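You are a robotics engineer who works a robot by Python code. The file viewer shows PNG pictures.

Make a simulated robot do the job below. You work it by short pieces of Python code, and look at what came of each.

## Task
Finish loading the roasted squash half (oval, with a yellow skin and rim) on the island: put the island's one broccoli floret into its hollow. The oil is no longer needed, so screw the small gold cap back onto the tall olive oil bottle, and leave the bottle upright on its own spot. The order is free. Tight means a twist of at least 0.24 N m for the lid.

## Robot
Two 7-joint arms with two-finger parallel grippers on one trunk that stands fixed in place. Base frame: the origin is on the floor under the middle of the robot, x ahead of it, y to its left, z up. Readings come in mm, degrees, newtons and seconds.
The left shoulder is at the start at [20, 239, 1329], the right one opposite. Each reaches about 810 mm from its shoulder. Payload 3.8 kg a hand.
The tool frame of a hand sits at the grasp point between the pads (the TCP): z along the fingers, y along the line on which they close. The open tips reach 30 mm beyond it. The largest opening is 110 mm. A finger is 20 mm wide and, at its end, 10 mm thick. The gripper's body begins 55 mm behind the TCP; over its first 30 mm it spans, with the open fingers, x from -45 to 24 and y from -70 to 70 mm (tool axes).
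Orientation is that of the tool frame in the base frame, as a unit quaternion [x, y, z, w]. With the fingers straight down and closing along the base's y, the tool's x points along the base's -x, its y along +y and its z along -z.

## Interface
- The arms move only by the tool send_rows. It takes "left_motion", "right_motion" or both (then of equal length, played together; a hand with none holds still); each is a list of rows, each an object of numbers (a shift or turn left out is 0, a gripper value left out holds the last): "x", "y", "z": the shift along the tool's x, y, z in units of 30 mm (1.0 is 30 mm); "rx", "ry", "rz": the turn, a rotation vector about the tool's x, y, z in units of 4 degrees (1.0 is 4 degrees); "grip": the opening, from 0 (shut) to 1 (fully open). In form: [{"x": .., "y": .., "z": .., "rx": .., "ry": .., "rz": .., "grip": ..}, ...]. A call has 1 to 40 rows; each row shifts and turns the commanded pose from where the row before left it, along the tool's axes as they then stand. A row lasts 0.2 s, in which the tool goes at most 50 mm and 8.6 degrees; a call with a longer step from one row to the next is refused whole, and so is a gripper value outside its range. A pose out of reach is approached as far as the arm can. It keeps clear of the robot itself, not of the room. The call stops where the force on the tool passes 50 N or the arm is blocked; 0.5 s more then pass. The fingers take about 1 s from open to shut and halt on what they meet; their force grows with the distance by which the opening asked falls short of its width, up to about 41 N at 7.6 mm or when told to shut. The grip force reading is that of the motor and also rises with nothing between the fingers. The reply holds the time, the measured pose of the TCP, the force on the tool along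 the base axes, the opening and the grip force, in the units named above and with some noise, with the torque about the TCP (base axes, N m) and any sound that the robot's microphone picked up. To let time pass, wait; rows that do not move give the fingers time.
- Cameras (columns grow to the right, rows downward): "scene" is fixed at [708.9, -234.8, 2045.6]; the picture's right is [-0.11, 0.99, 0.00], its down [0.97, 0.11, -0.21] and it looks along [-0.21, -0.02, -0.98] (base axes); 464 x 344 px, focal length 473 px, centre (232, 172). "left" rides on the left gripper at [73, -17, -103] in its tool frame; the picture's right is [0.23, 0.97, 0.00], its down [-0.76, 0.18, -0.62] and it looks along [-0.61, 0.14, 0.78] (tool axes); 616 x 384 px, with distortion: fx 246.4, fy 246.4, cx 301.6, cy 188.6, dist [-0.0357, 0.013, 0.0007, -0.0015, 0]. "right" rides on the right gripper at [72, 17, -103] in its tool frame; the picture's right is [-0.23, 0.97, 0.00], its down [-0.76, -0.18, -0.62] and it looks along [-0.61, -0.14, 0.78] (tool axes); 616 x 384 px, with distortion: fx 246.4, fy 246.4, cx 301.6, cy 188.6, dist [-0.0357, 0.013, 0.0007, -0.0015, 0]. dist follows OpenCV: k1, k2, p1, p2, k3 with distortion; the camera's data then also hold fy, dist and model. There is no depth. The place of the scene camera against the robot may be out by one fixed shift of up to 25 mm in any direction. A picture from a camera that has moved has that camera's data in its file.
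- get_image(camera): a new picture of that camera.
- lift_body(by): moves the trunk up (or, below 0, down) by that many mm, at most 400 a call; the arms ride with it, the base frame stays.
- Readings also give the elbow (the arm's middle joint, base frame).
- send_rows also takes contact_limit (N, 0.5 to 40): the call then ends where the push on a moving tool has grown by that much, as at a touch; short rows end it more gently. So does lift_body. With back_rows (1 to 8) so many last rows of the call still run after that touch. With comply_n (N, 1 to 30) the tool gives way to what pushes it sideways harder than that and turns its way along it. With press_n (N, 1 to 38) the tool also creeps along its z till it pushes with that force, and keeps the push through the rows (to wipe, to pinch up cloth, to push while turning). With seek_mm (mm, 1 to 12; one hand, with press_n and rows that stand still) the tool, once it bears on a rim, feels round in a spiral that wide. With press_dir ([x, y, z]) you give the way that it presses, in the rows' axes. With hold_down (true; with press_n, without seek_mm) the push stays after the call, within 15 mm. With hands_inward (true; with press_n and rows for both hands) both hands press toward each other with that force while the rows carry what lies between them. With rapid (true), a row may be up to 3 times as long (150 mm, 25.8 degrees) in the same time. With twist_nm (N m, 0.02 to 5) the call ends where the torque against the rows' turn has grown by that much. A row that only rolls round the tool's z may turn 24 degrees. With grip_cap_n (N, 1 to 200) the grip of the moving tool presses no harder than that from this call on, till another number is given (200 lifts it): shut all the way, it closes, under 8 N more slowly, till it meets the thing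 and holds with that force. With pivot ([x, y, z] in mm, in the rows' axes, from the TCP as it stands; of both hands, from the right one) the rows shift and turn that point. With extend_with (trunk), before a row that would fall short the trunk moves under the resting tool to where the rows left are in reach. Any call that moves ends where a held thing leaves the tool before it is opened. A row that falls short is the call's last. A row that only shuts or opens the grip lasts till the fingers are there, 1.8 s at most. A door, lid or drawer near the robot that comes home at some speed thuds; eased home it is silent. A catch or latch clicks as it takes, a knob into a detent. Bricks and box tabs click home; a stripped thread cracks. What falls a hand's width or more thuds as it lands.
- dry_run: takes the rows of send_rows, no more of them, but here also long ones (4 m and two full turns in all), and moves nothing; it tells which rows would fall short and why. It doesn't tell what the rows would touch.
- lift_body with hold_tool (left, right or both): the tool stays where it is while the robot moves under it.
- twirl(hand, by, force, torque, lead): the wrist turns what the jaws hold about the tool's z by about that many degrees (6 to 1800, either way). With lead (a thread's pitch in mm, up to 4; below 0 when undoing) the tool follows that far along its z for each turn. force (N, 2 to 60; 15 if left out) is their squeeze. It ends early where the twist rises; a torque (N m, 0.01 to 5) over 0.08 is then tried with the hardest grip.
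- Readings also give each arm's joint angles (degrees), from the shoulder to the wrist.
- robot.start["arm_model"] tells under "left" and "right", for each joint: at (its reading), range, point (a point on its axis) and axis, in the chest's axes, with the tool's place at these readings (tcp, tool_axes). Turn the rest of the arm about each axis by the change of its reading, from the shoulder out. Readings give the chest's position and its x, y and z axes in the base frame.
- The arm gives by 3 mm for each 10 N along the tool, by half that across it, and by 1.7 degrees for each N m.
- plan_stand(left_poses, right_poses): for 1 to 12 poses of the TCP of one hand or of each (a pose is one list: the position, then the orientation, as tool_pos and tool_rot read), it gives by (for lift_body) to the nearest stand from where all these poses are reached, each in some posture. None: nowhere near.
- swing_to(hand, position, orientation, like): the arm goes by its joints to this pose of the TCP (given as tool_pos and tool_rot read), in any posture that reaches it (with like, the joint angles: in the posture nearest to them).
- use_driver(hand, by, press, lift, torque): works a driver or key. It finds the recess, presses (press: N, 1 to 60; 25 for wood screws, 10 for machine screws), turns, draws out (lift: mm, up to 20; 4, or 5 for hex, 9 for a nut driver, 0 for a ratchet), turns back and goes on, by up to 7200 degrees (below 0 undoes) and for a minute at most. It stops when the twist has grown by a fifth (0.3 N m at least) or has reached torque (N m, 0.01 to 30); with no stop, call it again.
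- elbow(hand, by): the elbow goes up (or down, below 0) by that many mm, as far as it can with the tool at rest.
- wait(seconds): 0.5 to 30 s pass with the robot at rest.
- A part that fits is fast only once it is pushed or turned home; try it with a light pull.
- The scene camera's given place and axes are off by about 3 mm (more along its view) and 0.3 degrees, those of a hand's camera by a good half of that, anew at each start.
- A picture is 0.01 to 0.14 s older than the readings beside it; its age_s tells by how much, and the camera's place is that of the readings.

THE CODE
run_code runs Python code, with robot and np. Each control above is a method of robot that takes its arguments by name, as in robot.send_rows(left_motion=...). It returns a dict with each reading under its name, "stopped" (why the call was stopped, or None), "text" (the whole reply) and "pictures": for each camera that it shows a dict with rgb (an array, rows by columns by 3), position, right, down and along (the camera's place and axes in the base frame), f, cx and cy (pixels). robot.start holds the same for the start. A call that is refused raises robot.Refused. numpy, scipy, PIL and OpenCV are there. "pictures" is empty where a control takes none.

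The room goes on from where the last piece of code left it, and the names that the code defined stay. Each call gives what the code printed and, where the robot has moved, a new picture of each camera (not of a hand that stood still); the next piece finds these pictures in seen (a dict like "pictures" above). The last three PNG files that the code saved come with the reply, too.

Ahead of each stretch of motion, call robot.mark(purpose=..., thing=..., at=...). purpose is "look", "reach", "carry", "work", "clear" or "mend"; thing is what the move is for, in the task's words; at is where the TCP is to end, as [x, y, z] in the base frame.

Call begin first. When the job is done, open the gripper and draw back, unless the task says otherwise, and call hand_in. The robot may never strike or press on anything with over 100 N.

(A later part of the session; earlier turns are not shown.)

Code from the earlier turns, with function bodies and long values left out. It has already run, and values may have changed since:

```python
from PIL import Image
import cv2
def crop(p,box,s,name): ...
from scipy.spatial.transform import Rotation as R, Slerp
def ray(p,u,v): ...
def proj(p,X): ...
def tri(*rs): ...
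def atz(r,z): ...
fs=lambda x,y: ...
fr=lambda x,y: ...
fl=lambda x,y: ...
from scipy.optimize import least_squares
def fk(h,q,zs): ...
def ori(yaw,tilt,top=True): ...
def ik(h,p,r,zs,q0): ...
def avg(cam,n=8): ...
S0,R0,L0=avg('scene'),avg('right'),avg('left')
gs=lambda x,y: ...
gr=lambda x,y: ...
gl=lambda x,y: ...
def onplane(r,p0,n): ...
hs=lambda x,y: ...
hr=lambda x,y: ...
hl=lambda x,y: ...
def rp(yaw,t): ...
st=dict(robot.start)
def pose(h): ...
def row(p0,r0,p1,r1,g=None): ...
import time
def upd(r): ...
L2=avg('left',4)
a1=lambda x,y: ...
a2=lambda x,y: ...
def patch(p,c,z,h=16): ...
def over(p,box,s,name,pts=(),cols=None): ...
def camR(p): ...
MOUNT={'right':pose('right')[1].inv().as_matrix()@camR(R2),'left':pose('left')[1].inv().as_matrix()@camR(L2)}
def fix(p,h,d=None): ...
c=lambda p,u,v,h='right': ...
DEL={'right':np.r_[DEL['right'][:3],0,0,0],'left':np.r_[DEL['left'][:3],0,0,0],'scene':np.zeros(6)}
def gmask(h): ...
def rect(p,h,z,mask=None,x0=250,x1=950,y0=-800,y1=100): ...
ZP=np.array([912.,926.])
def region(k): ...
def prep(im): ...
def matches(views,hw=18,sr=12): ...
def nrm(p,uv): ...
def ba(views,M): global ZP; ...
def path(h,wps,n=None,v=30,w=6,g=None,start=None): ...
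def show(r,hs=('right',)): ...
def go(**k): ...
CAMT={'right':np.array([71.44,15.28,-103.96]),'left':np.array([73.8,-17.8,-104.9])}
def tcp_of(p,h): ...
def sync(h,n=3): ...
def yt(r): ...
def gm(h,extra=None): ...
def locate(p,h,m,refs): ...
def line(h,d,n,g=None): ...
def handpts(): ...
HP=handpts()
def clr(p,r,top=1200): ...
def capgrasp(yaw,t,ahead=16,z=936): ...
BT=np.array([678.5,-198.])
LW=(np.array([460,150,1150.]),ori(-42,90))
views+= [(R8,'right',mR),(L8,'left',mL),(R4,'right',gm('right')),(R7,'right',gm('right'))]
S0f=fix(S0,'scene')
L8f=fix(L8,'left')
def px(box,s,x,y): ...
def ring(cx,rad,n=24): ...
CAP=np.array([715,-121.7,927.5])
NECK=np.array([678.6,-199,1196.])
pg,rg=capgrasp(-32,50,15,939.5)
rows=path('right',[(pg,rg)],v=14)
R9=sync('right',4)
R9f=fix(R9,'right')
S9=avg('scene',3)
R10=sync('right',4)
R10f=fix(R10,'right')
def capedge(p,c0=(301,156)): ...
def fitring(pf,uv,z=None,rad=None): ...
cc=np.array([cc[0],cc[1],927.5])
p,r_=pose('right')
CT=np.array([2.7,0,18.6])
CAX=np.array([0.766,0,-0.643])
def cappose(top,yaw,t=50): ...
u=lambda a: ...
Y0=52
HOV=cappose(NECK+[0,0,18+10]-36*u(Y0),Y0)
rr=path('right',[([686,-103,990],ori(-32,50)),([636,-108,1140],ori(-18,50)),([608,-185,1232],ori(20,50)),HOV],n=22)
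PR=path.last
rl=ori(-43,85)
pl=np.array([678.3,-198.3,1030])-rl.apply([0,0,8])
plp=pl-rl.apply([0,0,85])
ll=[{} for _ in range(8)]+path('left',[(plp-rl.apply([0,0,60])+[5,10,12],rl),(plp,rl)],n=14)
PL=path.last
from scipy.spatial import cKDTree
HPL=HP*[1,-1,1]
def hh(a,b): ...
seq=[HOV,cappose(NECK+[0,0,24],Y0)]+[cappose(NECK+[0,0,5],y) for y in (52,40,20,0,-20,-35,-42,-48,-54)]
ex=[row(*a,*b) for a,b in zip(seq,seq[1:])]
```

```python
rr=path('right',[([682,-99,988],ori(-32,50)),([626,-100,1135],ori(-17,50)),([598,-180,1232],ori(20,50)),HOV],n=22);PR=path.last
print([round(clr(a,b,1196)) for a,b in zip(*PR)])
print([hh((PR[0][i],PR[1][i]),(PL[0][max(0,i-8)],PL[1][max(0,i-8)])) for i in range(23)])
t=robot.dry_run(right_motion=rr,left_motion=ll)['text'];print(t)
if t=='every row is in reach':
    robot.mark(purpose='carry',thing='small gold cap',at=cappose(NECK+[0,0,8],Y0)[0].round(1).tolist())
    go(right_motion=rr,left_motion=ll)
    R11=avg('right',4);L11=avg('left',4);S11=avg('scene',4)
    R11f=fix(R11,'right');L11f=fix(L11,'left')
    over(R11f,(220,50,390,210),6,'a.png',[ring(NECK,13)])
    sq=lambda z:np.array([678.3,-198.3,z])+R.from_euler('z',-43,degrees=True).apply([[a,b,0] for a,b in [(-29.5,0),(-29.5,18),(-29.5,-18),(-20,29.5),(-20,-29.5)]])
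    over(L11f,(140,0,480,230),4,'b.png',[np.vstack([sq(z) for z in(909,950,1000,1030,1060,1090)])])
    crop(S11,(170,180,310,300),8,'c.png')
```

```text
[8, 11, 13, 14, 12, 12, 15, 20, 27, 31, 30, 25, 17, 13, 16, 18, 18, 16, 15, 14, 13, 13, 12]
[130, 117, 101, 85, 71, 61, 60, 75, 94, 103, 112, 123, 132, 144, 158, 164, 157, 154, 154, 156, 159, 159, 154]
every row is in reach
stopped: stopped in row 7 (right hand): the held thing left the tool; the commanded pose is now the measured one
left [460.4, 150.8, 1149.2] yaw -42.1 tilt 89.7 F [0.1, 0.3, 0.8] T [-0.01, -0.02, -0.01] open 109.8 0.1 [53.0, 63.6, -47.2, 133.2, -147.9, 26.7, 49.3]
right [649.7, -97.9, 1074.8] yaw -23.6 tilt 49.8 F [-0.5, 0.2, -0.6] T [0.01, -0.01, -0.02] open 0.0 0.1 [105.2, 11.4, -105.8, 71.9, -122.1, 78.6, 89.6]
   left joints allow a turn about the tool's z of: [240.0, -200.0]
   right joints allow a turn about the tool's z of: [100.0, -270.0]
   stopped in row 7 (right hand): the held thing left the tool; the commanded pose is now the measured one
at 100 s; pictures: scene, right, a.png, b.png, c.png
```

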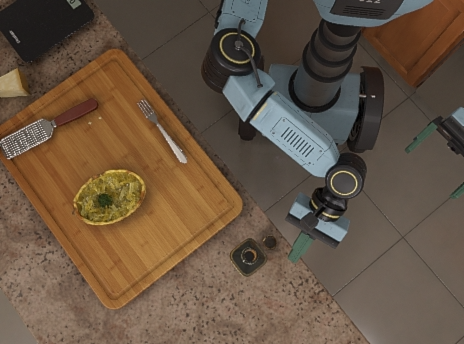

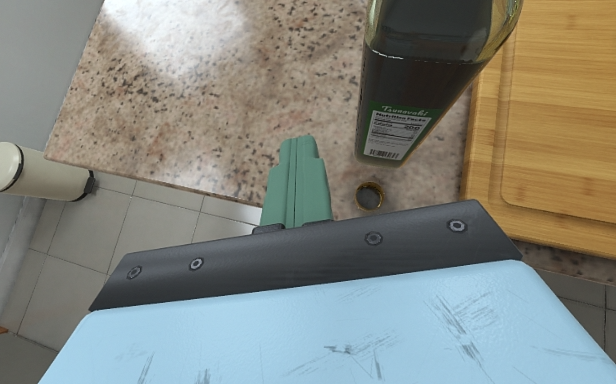

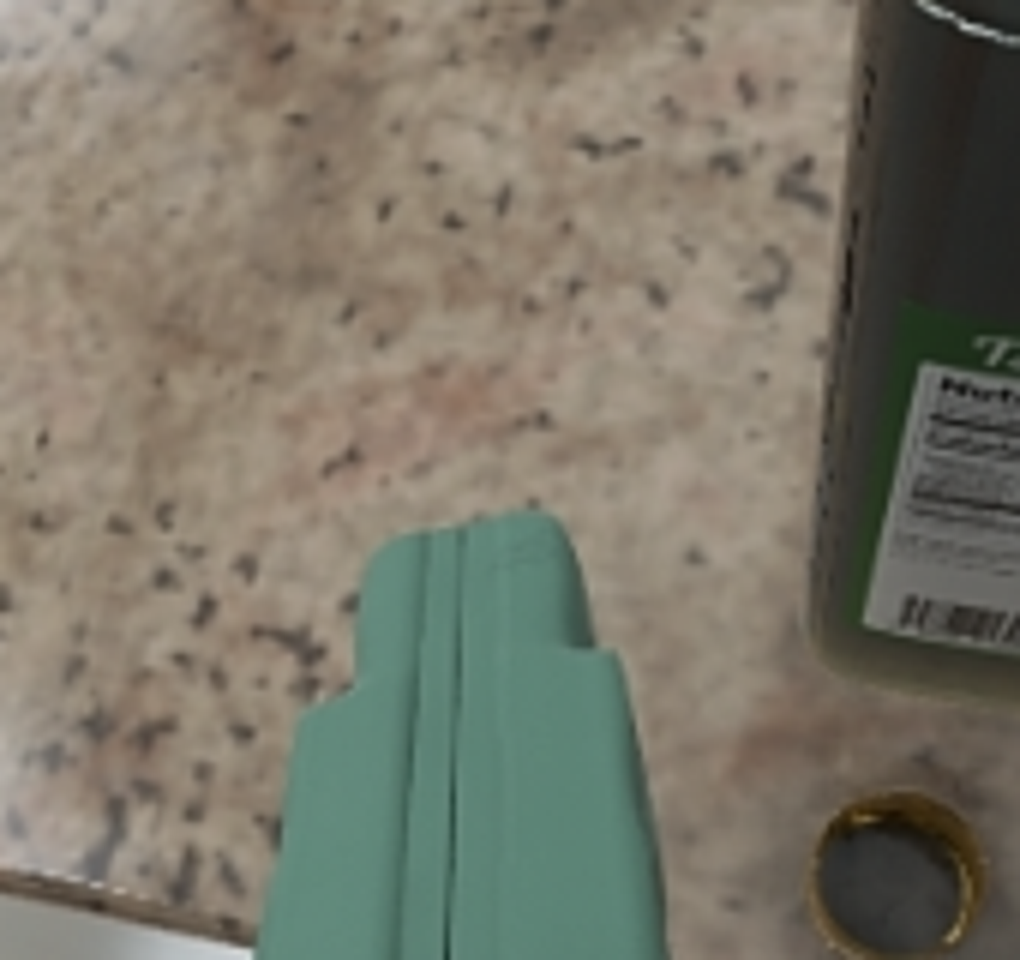

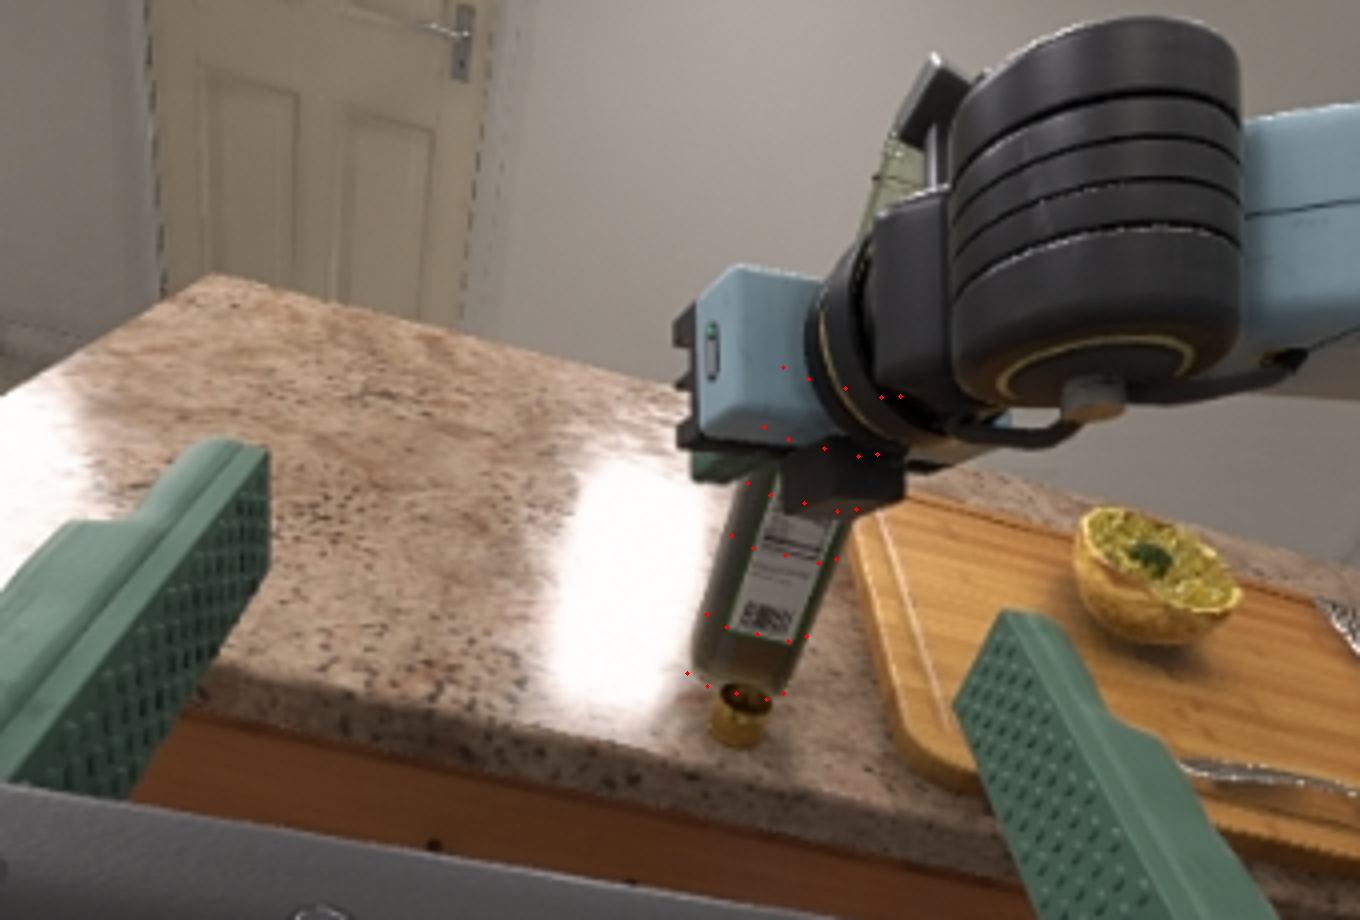

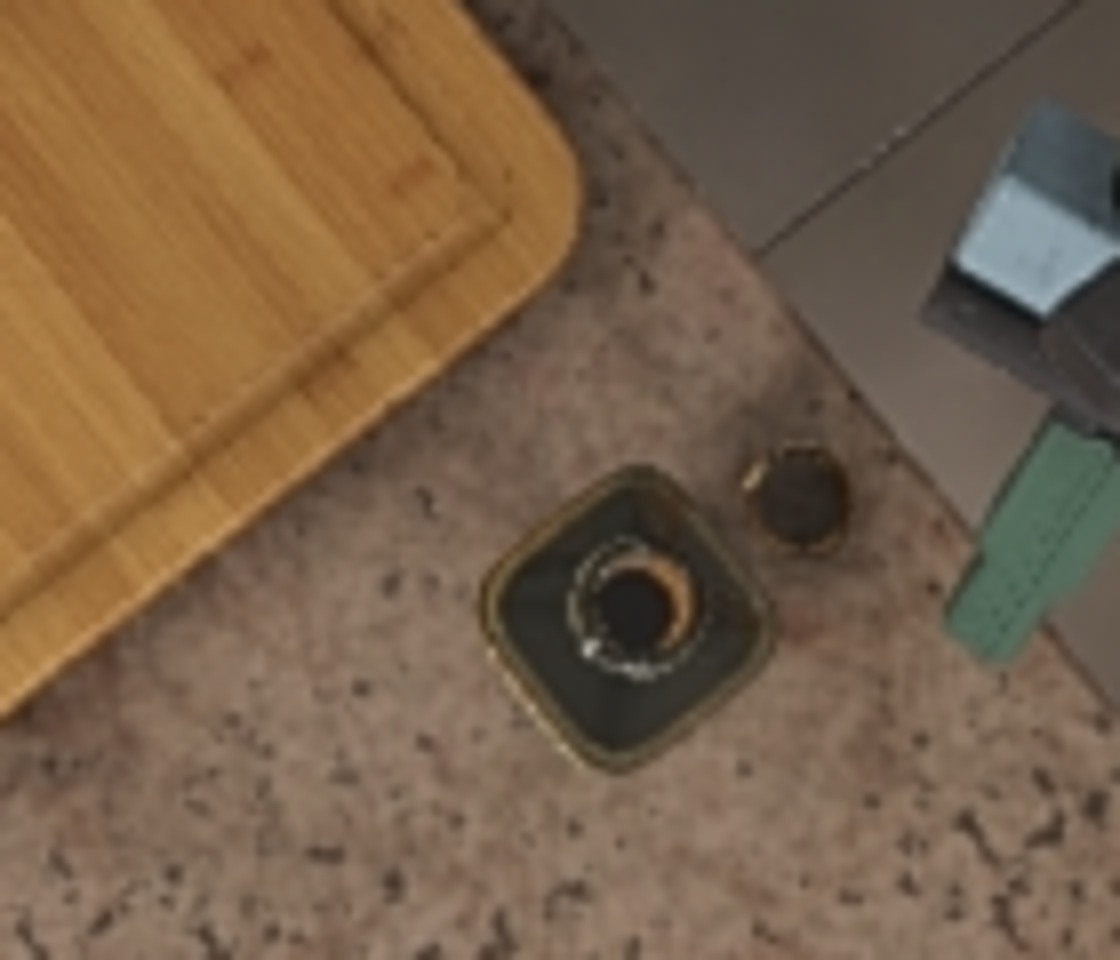

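```python
S11f=fix(S11,'scene')
X=tri(ray(S11f,*px((170,180),8,797,500)),ray(R11f,*px((220,50),6,898,878)),ray(L11f,*px((140,0),4,746,698)));print('cap rim',X)
E=[atz(ray(S11f,*px((170,180),8,*q)),907) for q in [(760,265),(960,520),(1100,695)]];print(E)
e=(E[2]-E[0]);e/=np.linalg.norm(e);nE=np.array([-e[1],e[0],0]);print(np.degrees(np.arctan2(e[1],e[0])),'cap to edge',(E[0]-X[0])@nE,'to bottle axis',np.linalg.norm(X[0][:2]-BT))
for a,b in [((262,114),(255,135)),((275,127),(268,152)),((253,126),(244,157)),((276,152),(270,185))]:
    K=tri(c(L0,*a,'left'),c(L2,*b,'left'));print('knob',K,(K[0]-E[0])@nE)
CAP2=np.array([X[0][0],X[0][1],927.5])
rc=ori(-44,88);pc=np.array([*CAP2[:2],921.5])-rc.apply([0,0,5]);pcp=pc-rc.apply([0,0,62])+[0,0,14]
WAIT=(NECK-115*u(Y0)+[0,0,60],ori(Y0,50))
rr=path('right',[([607,-105,1160],ori(-10,50)),([570,-200,1245],ori(24,50)),WAIT],n=16,g=0.46);PR=path.last
print([round(clr(a,b,1196)) for a,b in zip(*PR)])
ll=[{} for _ in range(4)]+path('left',[(pcp-rc.apply([0,0,70])+[5,15,30],rc),(pcp,rc)],n=16,g=0.52);PL=path.last
rr+= [{} for _ in range(4)]
print([hh((PR[0][min(i,16)],PR[1][min(i,16)]),(PL[0][max(0,i-4)],PL[1][max(0,i-4)])) for i in range(21)])
print(robot.dry_run(right_motion=rr,left_motion=ll)['text'])
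for sg in (1,-1):
    ro=lambda a:rc*R.from_euler('z',sg*a,degrees=True)
    seq=[(pcp,rc),(pc,rc),(pc+[-5,5,40],rc),(pc+[-5,5,120],ro(60)),(pc+[-5,5,200],ro(120)),(pc+[0,0,290],ro(180)),(NECK+[0,0,16]-rc.apply([0,0,5]),ori(-44,92,False)),(NECK-rc.apply([0,0,5]),ori(-44,92,False)),(pl+[0,0,20],ori(-43,85,False))]
    ex=[row(*a,*b) for a,b in zip(seq,seq[1:])]
    print(sg,robot.dry_run(right_motion=rr+[{}]*len(ex),left_motion=ll+ex)['text'])
```

```text
cap rim (array([ 633.4, -148.1,  931.8]), [1.3, 2.9, 2.3])
[array([ 564. , -165.6,  907. ]), array([632.6, -99.3, 907. ]), array([678.4, -54.1, 907. ])]
44.264503613290046 cap to edge 35.907047602470875 to bottle axis 67.26083555829501
knob (array([685.5, -94.2, 568.7]), [0.9, 0.9]) -33.6722234075374
knob (array([679.7, -37.5, 670.4]), [3.7, 3.7]) 10.98031643957006
knob (array([638.2, -98.4, 784.7]), [2.0, 2.0]) -3.6658853954706645
knob (array([715.1, -16.8, 782.6]), [1.6, 1.6]) 1.0959095594156867
[19, 22, 27, 33, 37, 40, 38, 32, 33, 42, 50, 56, 60, 64, 68, 72, 73]
[68, 80, 94, 111, 123, 136, 154, 174, 202, 232, 250, 260, 271, 282, 291, 298, 302, 301, 300, 294, 287]
every row is in reach
1 every row is in reach
-1 every row is in reach
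at 104 s; pictures: scene
```

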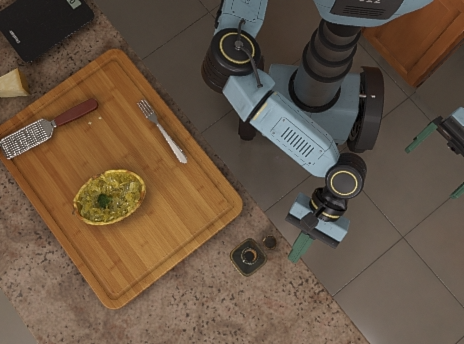

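```python
robot.mark(purpose='mend',thing='small gold cap',at=pc.round(1).tolist())
go(right_motion=rr,left_motion=ll)
R12=avg('right',4);L12=avg('left',4);S12=avg('scene',4)
R12f=fix(R12,'right');L12f=fix(L12,'left');S12f=fix(S12,'scene')
print(pcp,tcp_of(L12,'left')[0],yt(tcp_of(L12,'left')[1]),yt(pose('left')[1]))
over(R12f,(240,10,380,150),7,'a.png',[ring(NECK,13)])
over(L12f,(220,60,400,220),6,'b.png',[ring(CAP2,15.6),ring([*CAP2[:2],909],15.6)])
crop(S12,(220,170,350,290),8,'c.png')
```

```text
stopped: None
left [586.3, -102.5, 938.5] yaw -43.5 tilt 88.1 F [0.1, 0.6, 0.7] T [0.02, 0.02, 0.0] open 57.0 0.1 [34.2, -1.0, -40.3, 78.0, -150.0, 16.8, -8.4]
right [605.5, -291.2, 1255.4] yaw 51.9 tilt 49.9 F [-0.8, -0.3, -0.4] T [0.04, -0.04, -0.01] open 50.8 0.1 [108.9, 44.4, -77.8, 58.2, -63.4, 76.8, -32.8]
   left joints allow a turn about the tool's z of: [180.0, -70.0]
   right joints allow a turn about the tool's z of: [210.0, -140.0]
[ 585.23359294 -101.58624138  937.83826628] [ 584.47975901 -104.76649132  938.14432935] [-4.365e+01  8.810e+01  2.000e-02] [-43.51  88.12  -0.12]
at 109 s; pictures: scene, right, left, a.png, b.png, c.png
```

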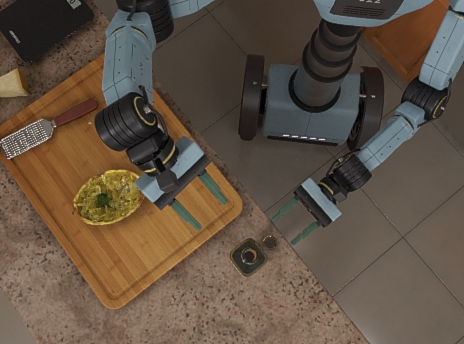

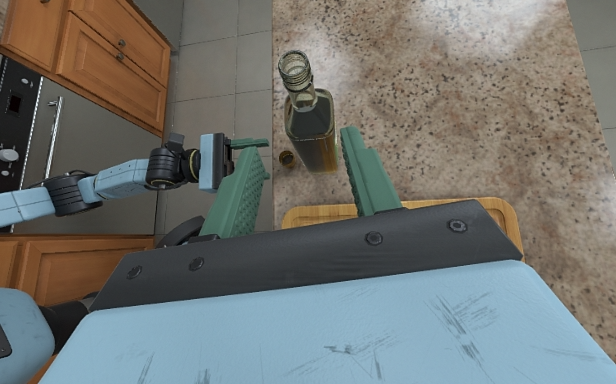

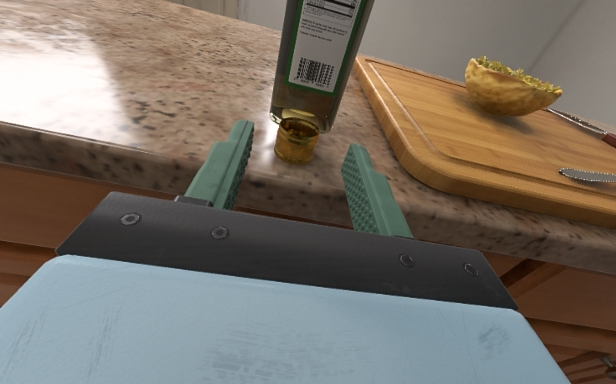

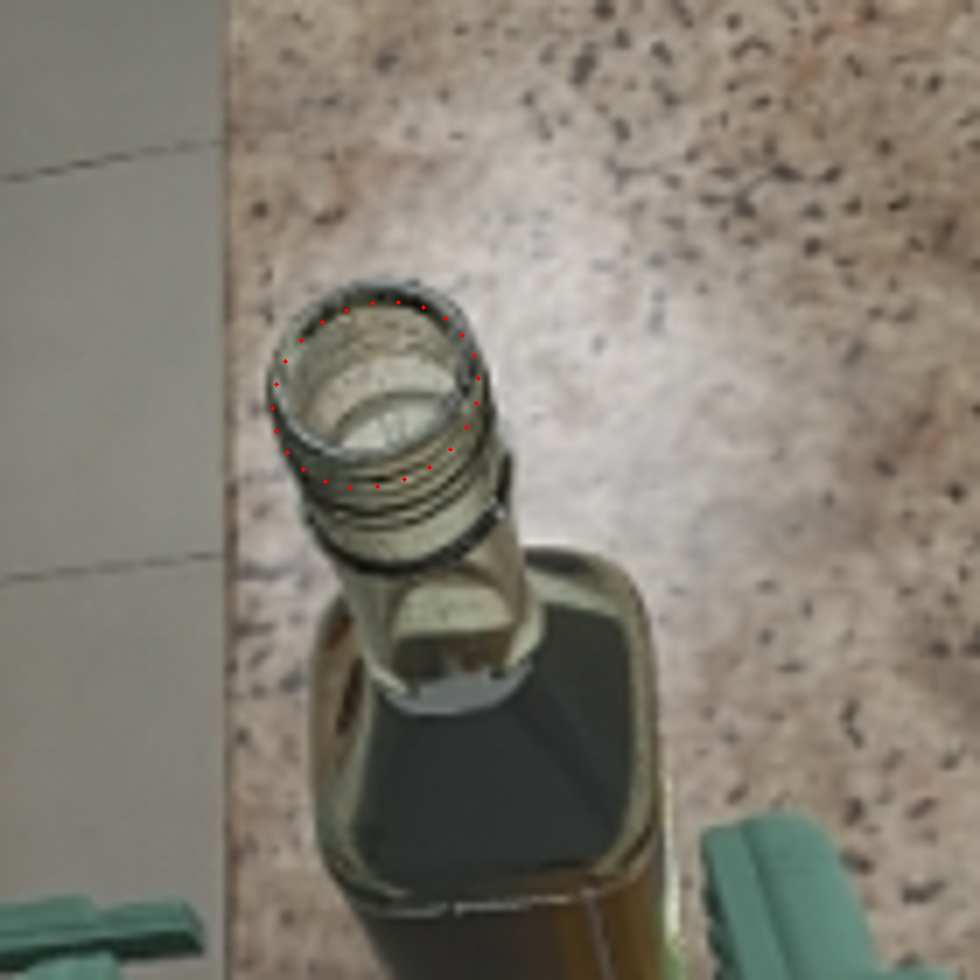

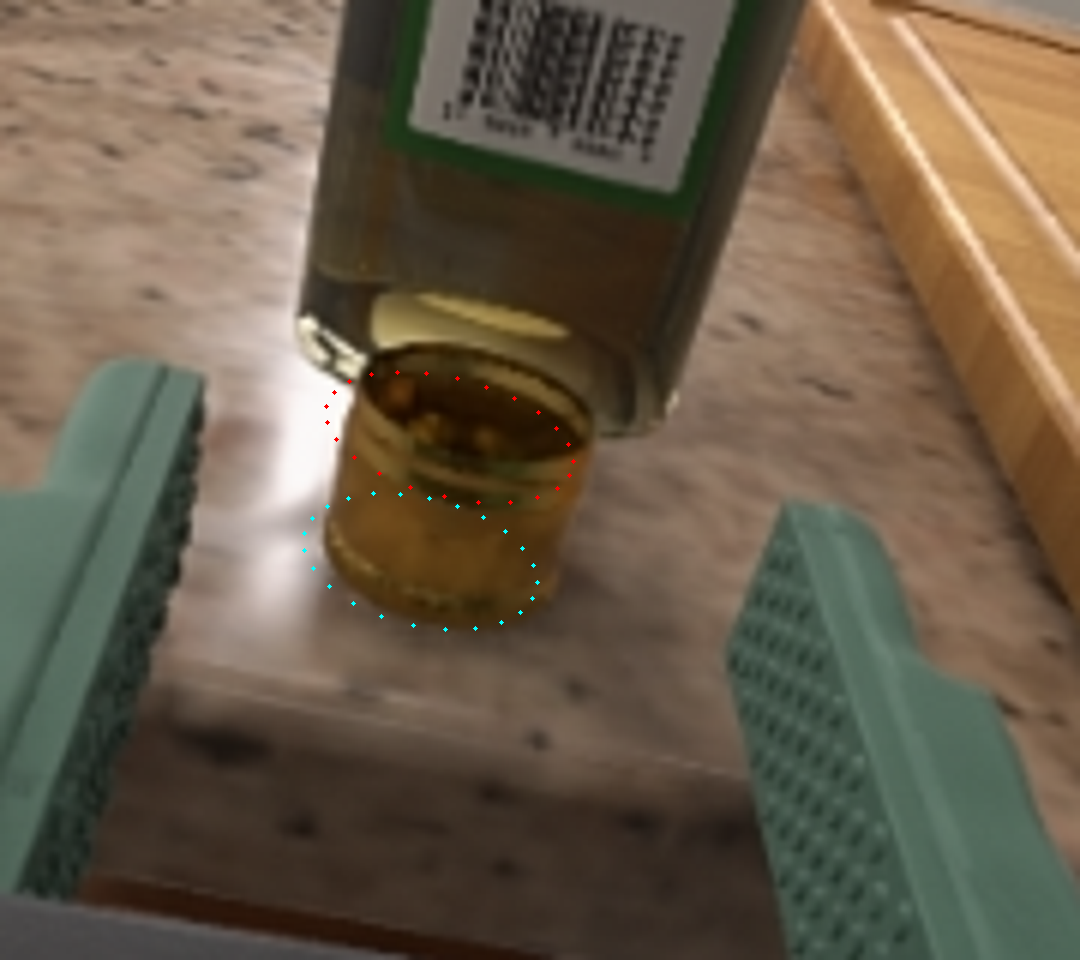

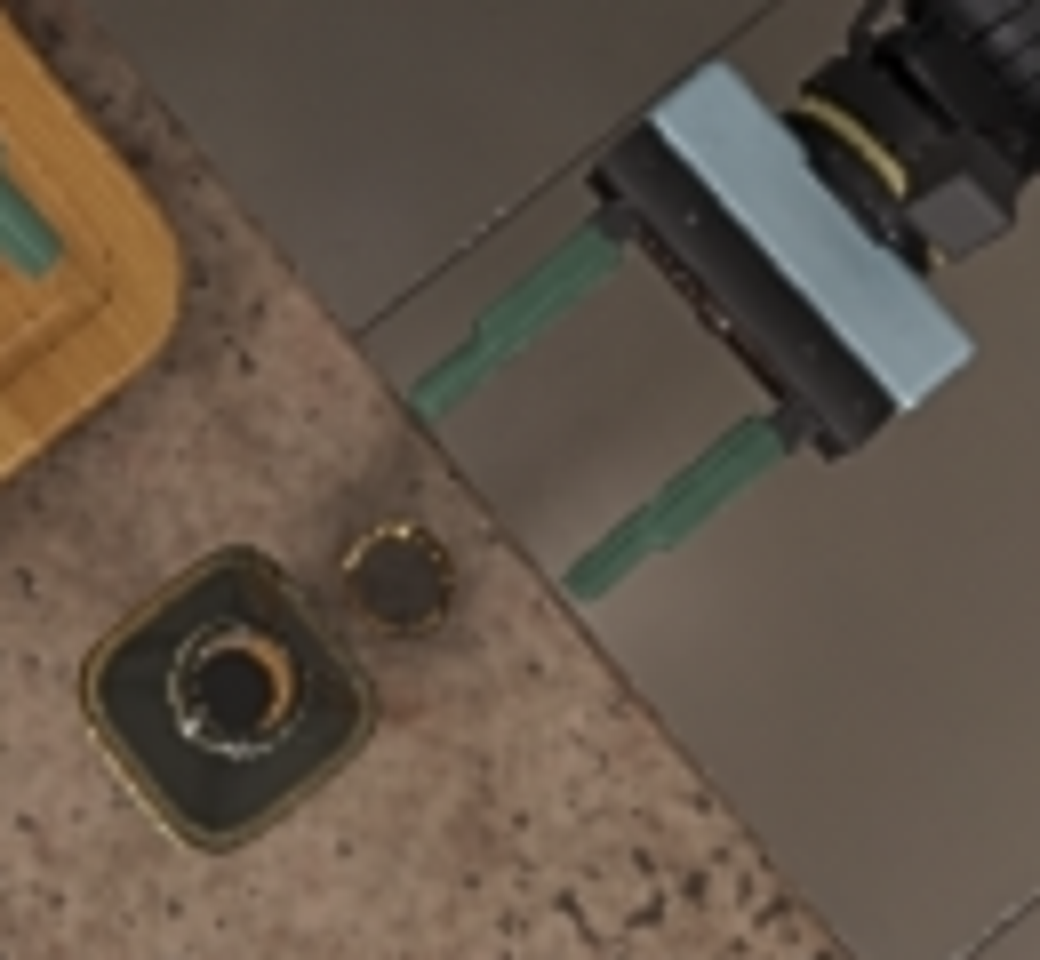

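```python
p,r_=tcp_of(L12,'left')
uv=np.array([px((220,60),6,*q) for q in [(358,385),(380,355),(420,343),(470,345),(520,358),(565,385),(594,425)]])
X=atz(ray(L12f,*px((220,60),6,476,408)),930);print(X,r_.inv().apply(X-p),rc.inv().apply(CAP2-pcp))
CMD={'left':(pcp,rc),'right':WAIT}
def mv(h,wps,**k):
    rows=path(h,wps,start=CMD[h],**k);CMD[h]=(np.array(wps[-1][0],float),wps[-1][1]);return rows
pc2=pc+rc.apply([0,1,1])+[0,0,1.5]
r=go(left_motion=mv('left',[(pc2-rc.apply([0,0,25])+[0,0,3],rc),(pc2,rc)],v=11))
L13=avg('left',4);R13=avg('right',4);S13=avg('scene',3);L13f=fix(L13,'left')
print(pc2,tcp_of(L13,'left')[0],yt(tcp_of(L13,'left')[1]),yt(pose('left')[1]))
over(L13f,(220,90,390,240),6,'b.png',[ring([*CAP2[:2],930],15.6),ring([*CAP2[:2],909],15.6)])
crop(R13,(240,120,340,200),10,'a.png');crop(S13,(220,190,330,290),9,'c.png')
```

```text
[ 634.  -152.2  930. ] [-5.86624051  0.13252854 68.80473655] [-7.99512662e+00  1.79144854e-14  6.72791960e+01]
stopped: None
left [630.2, -147.3, 924.1] yaw -43.6 tilt 88.1 F [-0.2, -0.9, -0.5] T [0.01, 0.0, -0.04] open 57.0 0.0 [46.9, -7.0, -49.7, 53.6, -141.0, 3.4, -8.8]
   left joints allow a turn about the tool's z of: [190.0, -80.0]
[ 629.82973524 -146.04239899  923.13959799] [ 628.05149755 -149.46137479  922.47004802] [-4.363e+01  8.828e+01 -5.000e-02] [-4.359e+01  8.815e+01 -5.000e-02]
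at 114 s; pictures: scene, left, b.png, a.png, c.png
```

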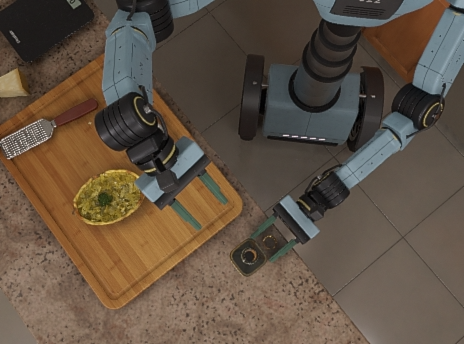

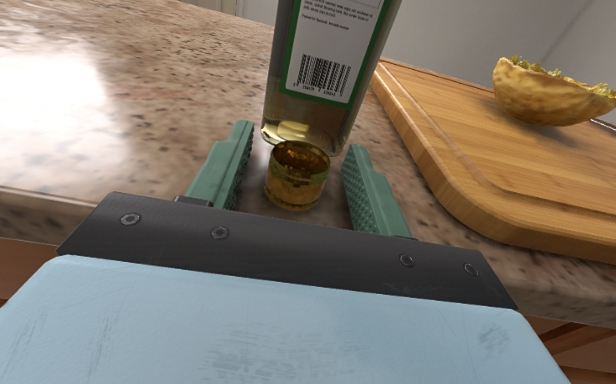

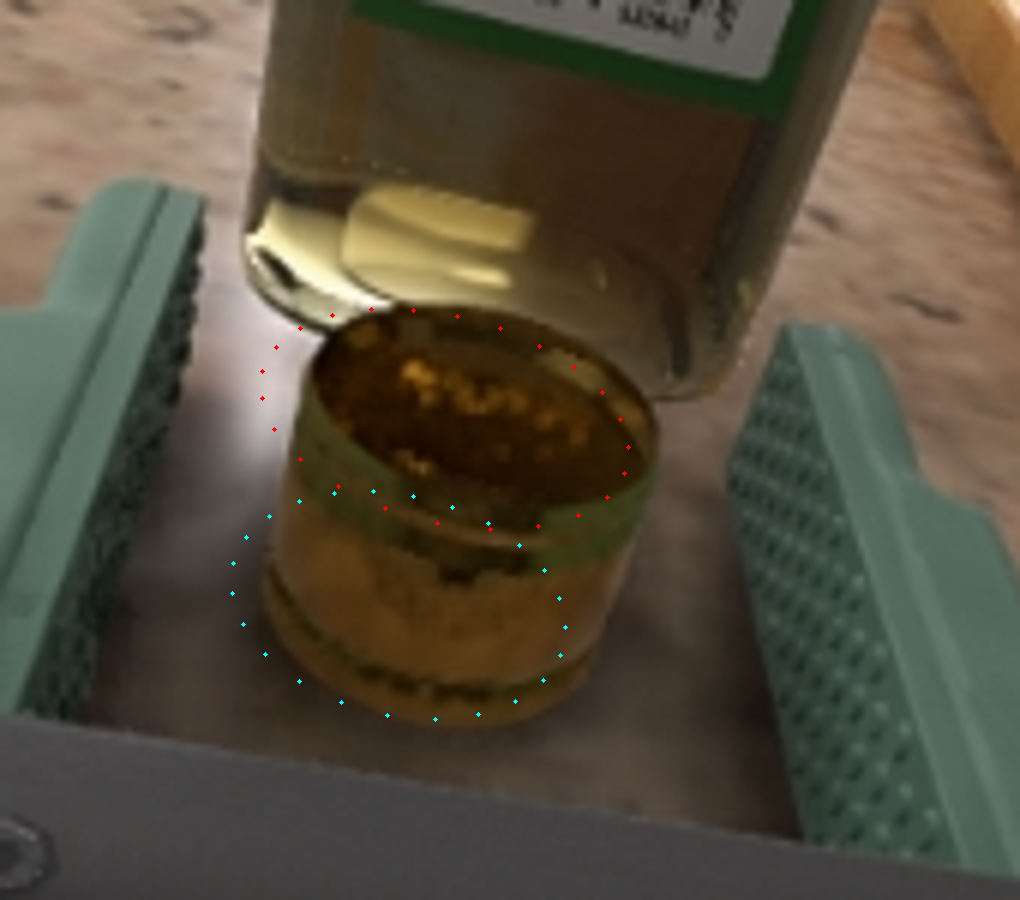

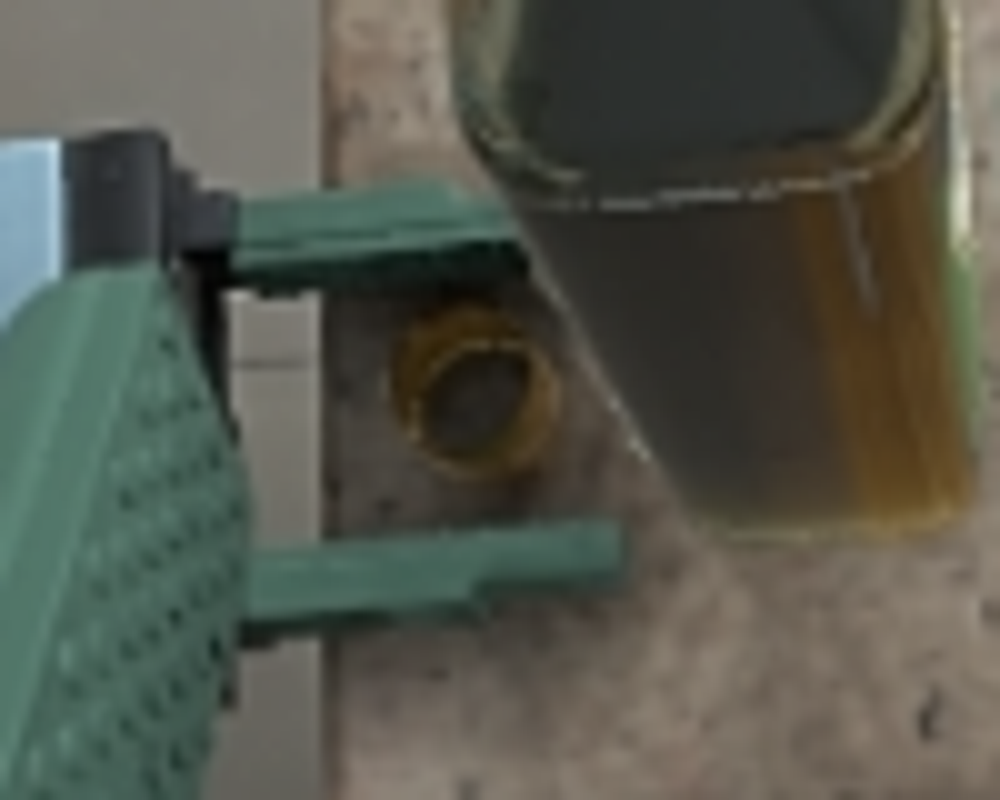

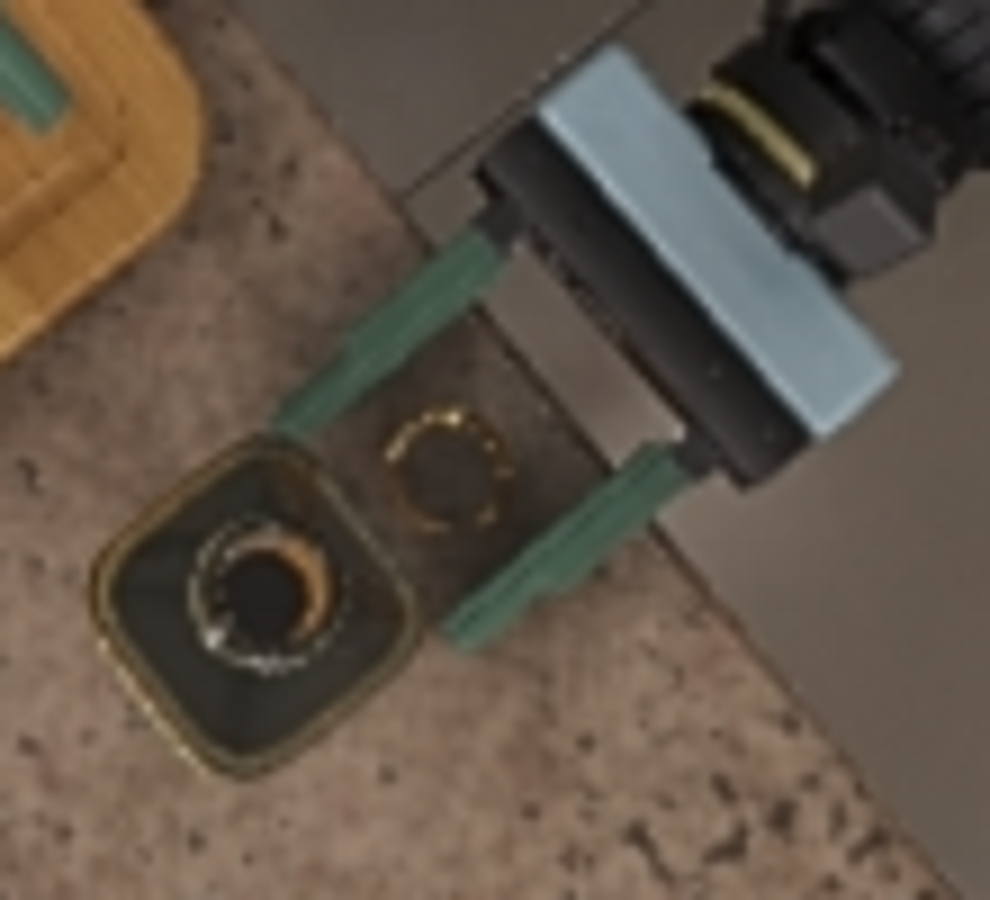

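```python
r=go(left_motion=[{'grip':0}],grip_cap_n=15)
L14=avg('left',4)
r=go(left_motion=mv('left',[(pc2+[0,0,20],rc)],n=4))
L15=avg('left',4);time.sleep(2);L16=avg('left',4)
ims=[np.array(Image.fromarray(p['rgb']).crop((250,120,350,225)).resize((600,630),Image.BICUBIC)) for p in (L14,L15,L16)]
Image.fromarray(np.hstack(ims)).save('a.png')
```

```text
stopped: None
left [630.3, -147.0, 924.2] yaw -43.8 tilt 88.2 F [0.3, 0.4, 0.9] T [-0.02, 0.0, -0.02] open 31.8 12.2 [47.5, -6.6, -50.8, 53.5, -140.1, 3.1, -8.5]
   left joints allow a turn about the tool's z of: [190.0, -80.0]
stopped: None
left [628.9, -144.9, 944.7] yaw -43.9 tilt 88.3 F [-0.2, -0.4, -0.2] T [0.01, 0.0, 0.0] open 31.8 12.5 [46.2, -6.9, -46.3, 58.0, -142.6, 8.2, -9.6]
   left joints allow a turn about the tool's z of: [190.0, -60.0]
at 124 s; pictures: scene, left, a.png
```

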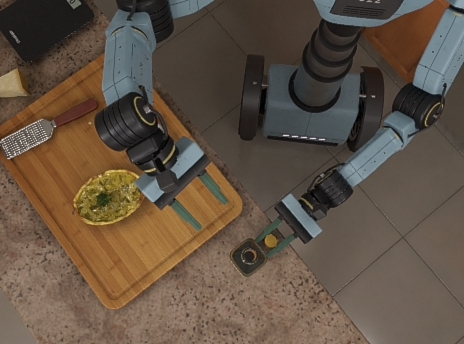

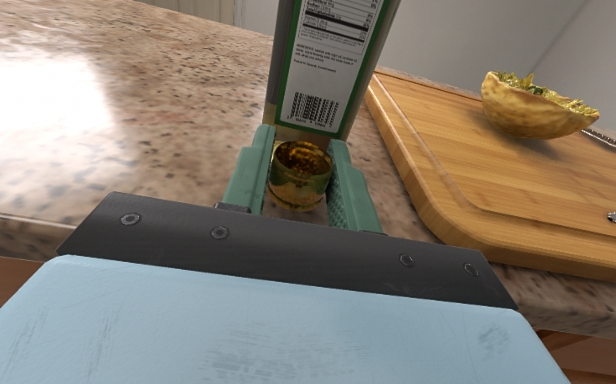

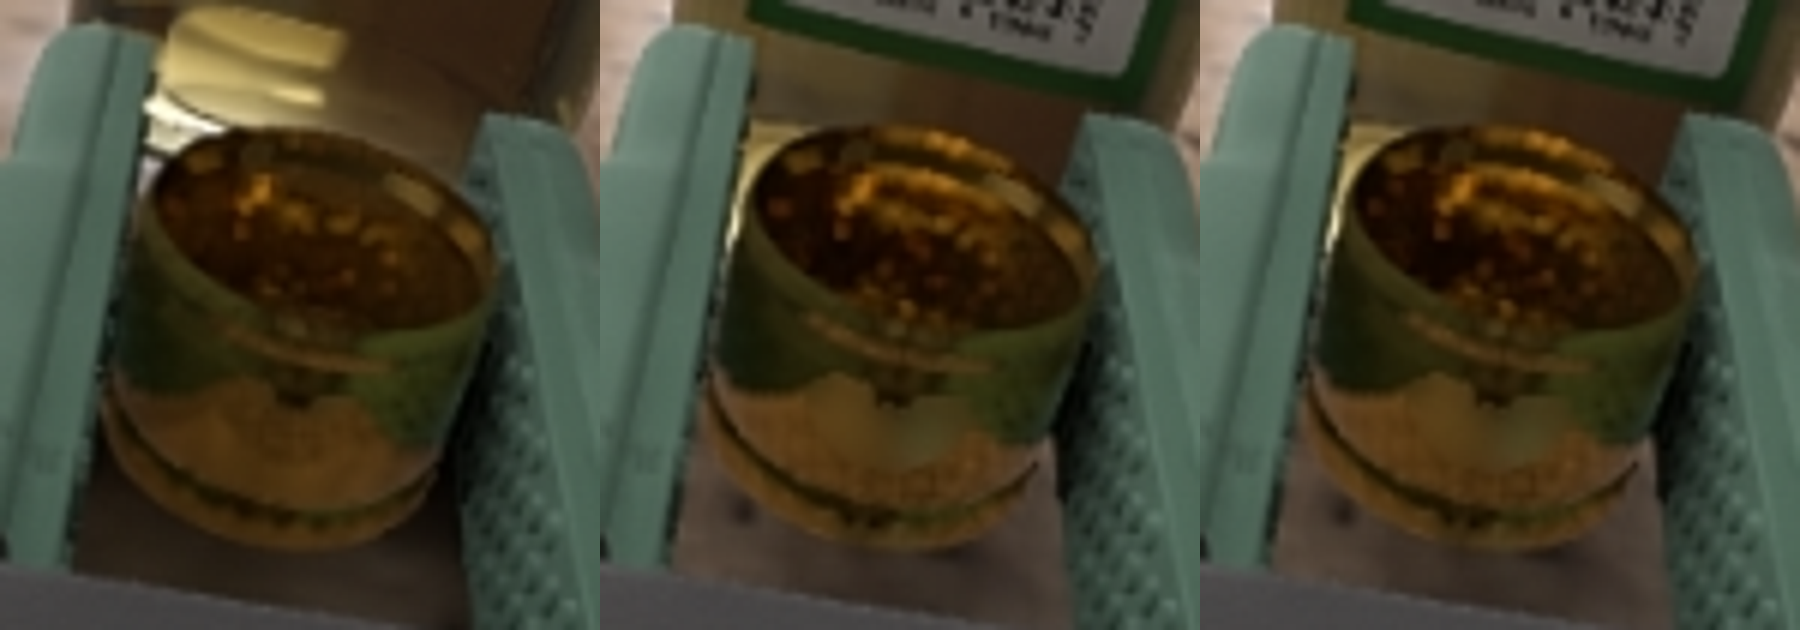

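```python
def toolcam(p,h):
    q=dict(p);C=MOUNT[h]@R.from_rotvec(np.radians(DEL[h][3:])).as_matrix()
    q['position']=CAMT[h]+DEL[h][:3];q['right'],q['down'],q['along']=C.T;return q
LT=toolcam(L16,'left');ax=rc.inv().apply([0,0,1])
def ring3(cn,ax,rad,n=180):
    a=np.linspace(0,2*np.pi,n,endpoint=False);e1=np.cross(ax,[0,1,0]);e1/=np.linalg.norm(e1);e2=np.cross(ax,e1)
    return cn+rad*(np.outer(np.cos(a),e1)+np.outer(np.sin(a),e2))
rim=np.array([px((250,120),6,x-600,y) for x,y in [(745,195),(770,158),(820,131),(880,124),(950,135),(1020,165),(1075,212),(1098,262)]])
bot=np.array([px((250,120),6,x-600,y) for x,y in [(708,440),(740,488),(800,530),(880,550),(950,543),(1010,512)]])
def f(x):
    cn=np.array(x[:3]);A=proj(LT,ring3(cn,ax,15.6,720));Bq=proj(LT,ring3(cn-ax*x[3],ax,15.3,720))
    return np.r_[cKDTree(A).query(rim)[0],cKDTree(Bq).query(bot)[0],(x[2]-6.5)/2]
s=least_squares(f,[8,0,6,22]);print(s.x.round(1),s.fun.round(1));CL=s.x[:3].copy();CH=s.x[3]
over(LT,(250,120,350,225),9,'a.png',[ring3(CL,ax,15.6,36),ring3(CL-ax*CH,ax,15.3,36)])
m=gm('right');m[:,:345]=0
e12=locate(R12,'right',m,[views[0],views[3],views[6]]);R12g=fix(R12,'right',DEL['right']+e12)
N=tri(ray(R12g,*px((240,10),7,374,372)),ray(S0f,220+358/12-.5,228+335/12-.5));print(N)
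print(tri(ray(R12g,*px((240,10),7,374,372)),ray(S0f,220+358/12-.5,228+335/12-.5),ray(L8f,*px((280,0),5,453,167))))
rf=ori(-44,92,False);print(rf.apply(ax))
ph=NECK+[0,0,14]-rf.apply(CL);p0=CMD['left'][0];bk=-u(-44)
for sg in (1,-1):
    ro=lambda a:rc*R.from_euler('z',sg*a,degrees=True)
    W=[(p0+bk*6+[0,0,85],ro(55)),(p0+bk*6+[0,0,180],ro(125)),(np.r_[(p0-bk*6)[:2],ph[2]-8],ro(172)),(ph,rf)]
    rows=path('left',W,start=CMD['left'],n=32)
    print(sg,max(np.linalg.norm([a['rx'],a['ry'],a['rz']])*4 for a in rows),robot.dry_run(left_motion=rows+[{'rz':sg*4},{'rz':sg*6},{'rz':-sg*10},{'x':.8},row(ph-[0,0,24],rf,pl+[0,0,20],ori(-43,88,False))])['text'])
```

```text
[ 7.2  0.4  6.2 24.9] [ 0.2  0.8  0.2  0.3  0.4  0.3  0.2  0.4  0.6  0.1  0.1  0.2  0.3  0.8
 -0.2]
60 [-0.45 -0.89 -0.56 -0.06  0.21  0.24] 0.05433938988653608
(array([ 679.6, -198.6, 1196.9]), [0.2, 0.2])
(array([ 679. , -198.9, 1196.6]), [0.8, 0.6, 1.4])
[ 1.50390439e-17 -2.46784905e-17 -1.00000000e+00]
1 7.326422083668564 every row is in reach
-1 7.326422083668554 left hand would fall short: row 33, 34, 35 (row 33: joint 2, 7 at its end (1 is at the shoulder); short by 2.0 mm and 8.0 degrees; another posture of the arm reaches the last pose; with extend_with the robot looks for a place from which the rows are in reach)
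at 127 s; pictures: scene, a.png
```

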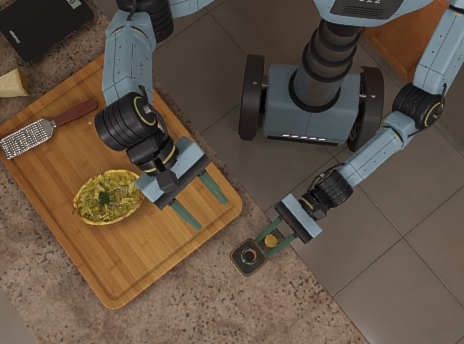

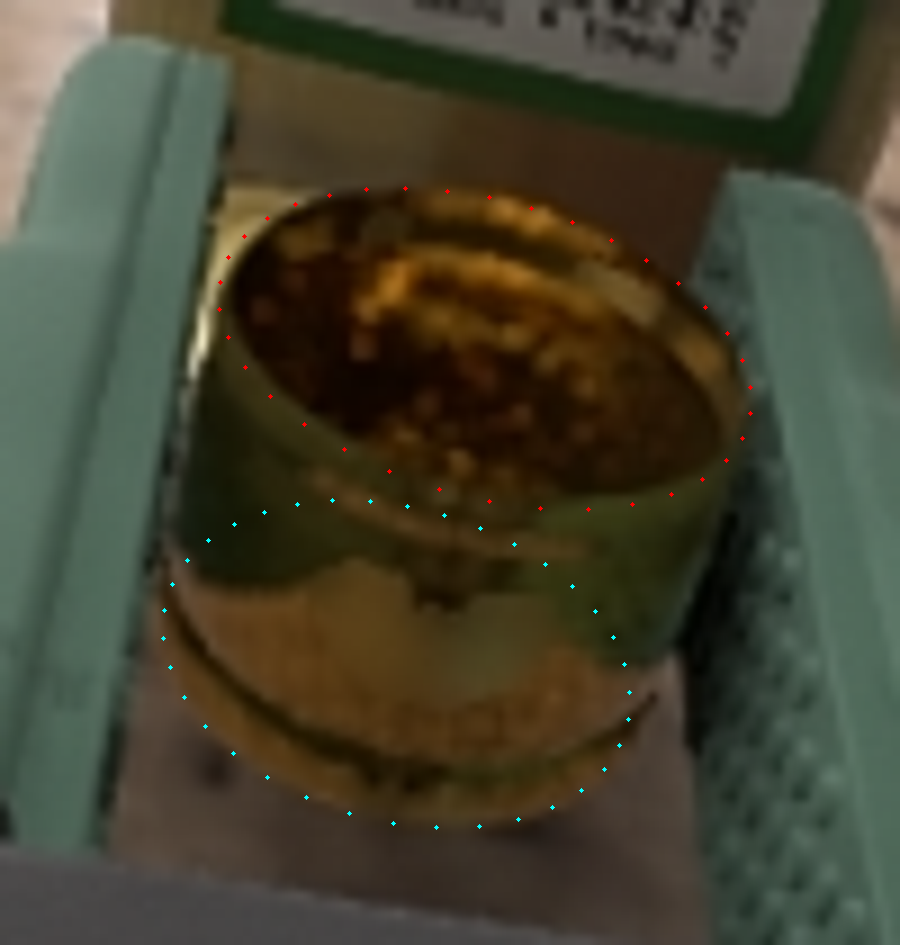

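```python
NECK=np.array([679.2,-198.8,1196.7])
ph=NECK+[0,0,14]-rf.apply(CL*[1,0,1])
ro=lambda a:rc*R.from_euler('z',a,degrees=True)
W=[(p0+bk*6+[0,0,85],ro(55)),(p0+bk*6+[0,0,180],ro(125)),(np.r_[(p0-bk*6)[:2],ph[2]-6],ro(172)),(ph,rf)]
robot.mark(purpose='carry',thing='small gold cap',at=(ph-[0,0,28]).round(1).tolist())
r=go(left_motion=mv('left',W,n=34))
def look3(tag=None):
    global Lq,Rq,Sq
    Lq=avg('left',4);Rq=avg('right',4);Sq=avg('scene',6)
look3()
print(ph,tcp_of(Lq,'left')[0],yt(tcp_of(Lq,'left')[1]),yt(pose('left')[1]))
over(toolcam(Lq,'left'),(240,50,380,225),6,'a.png',[ring3(CL,ax,15.6,36),ring3(CL+ax*14,ax,13,24),ring3(CL+ax*35.5,ax,14.3,24)])
crop(Rq,(230,0,360,130),7,'b.png')
over(fix(Sq,'scene'),(220,228,280,288),14,'c.png',[ring(NECK+[0,0,38],15.6)])
```

```text
stopped: None
left [672.9, -193.8, 1219.4] yaw -44.0 tilt 92.0 F [-0.2, 1.6, 0.2] T [0.02, 0.0, -0.03] open 31.8 12.1 [95.9, -9.8, -87.0, 42.0, -153.6, 8.8, -114.9]
   left joints allow a turn about the tool's z of: [70.0, -360.0]
[ 674.58538545 -194.34371853 1217.69069684] [ 672.81988255 -194.30470202 1221.41002381] [-44.18  92.03   0.15] [-44.    91.98   0.28]
at 135 s; pictures: scene, left, a.png, b.png, c.png
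```

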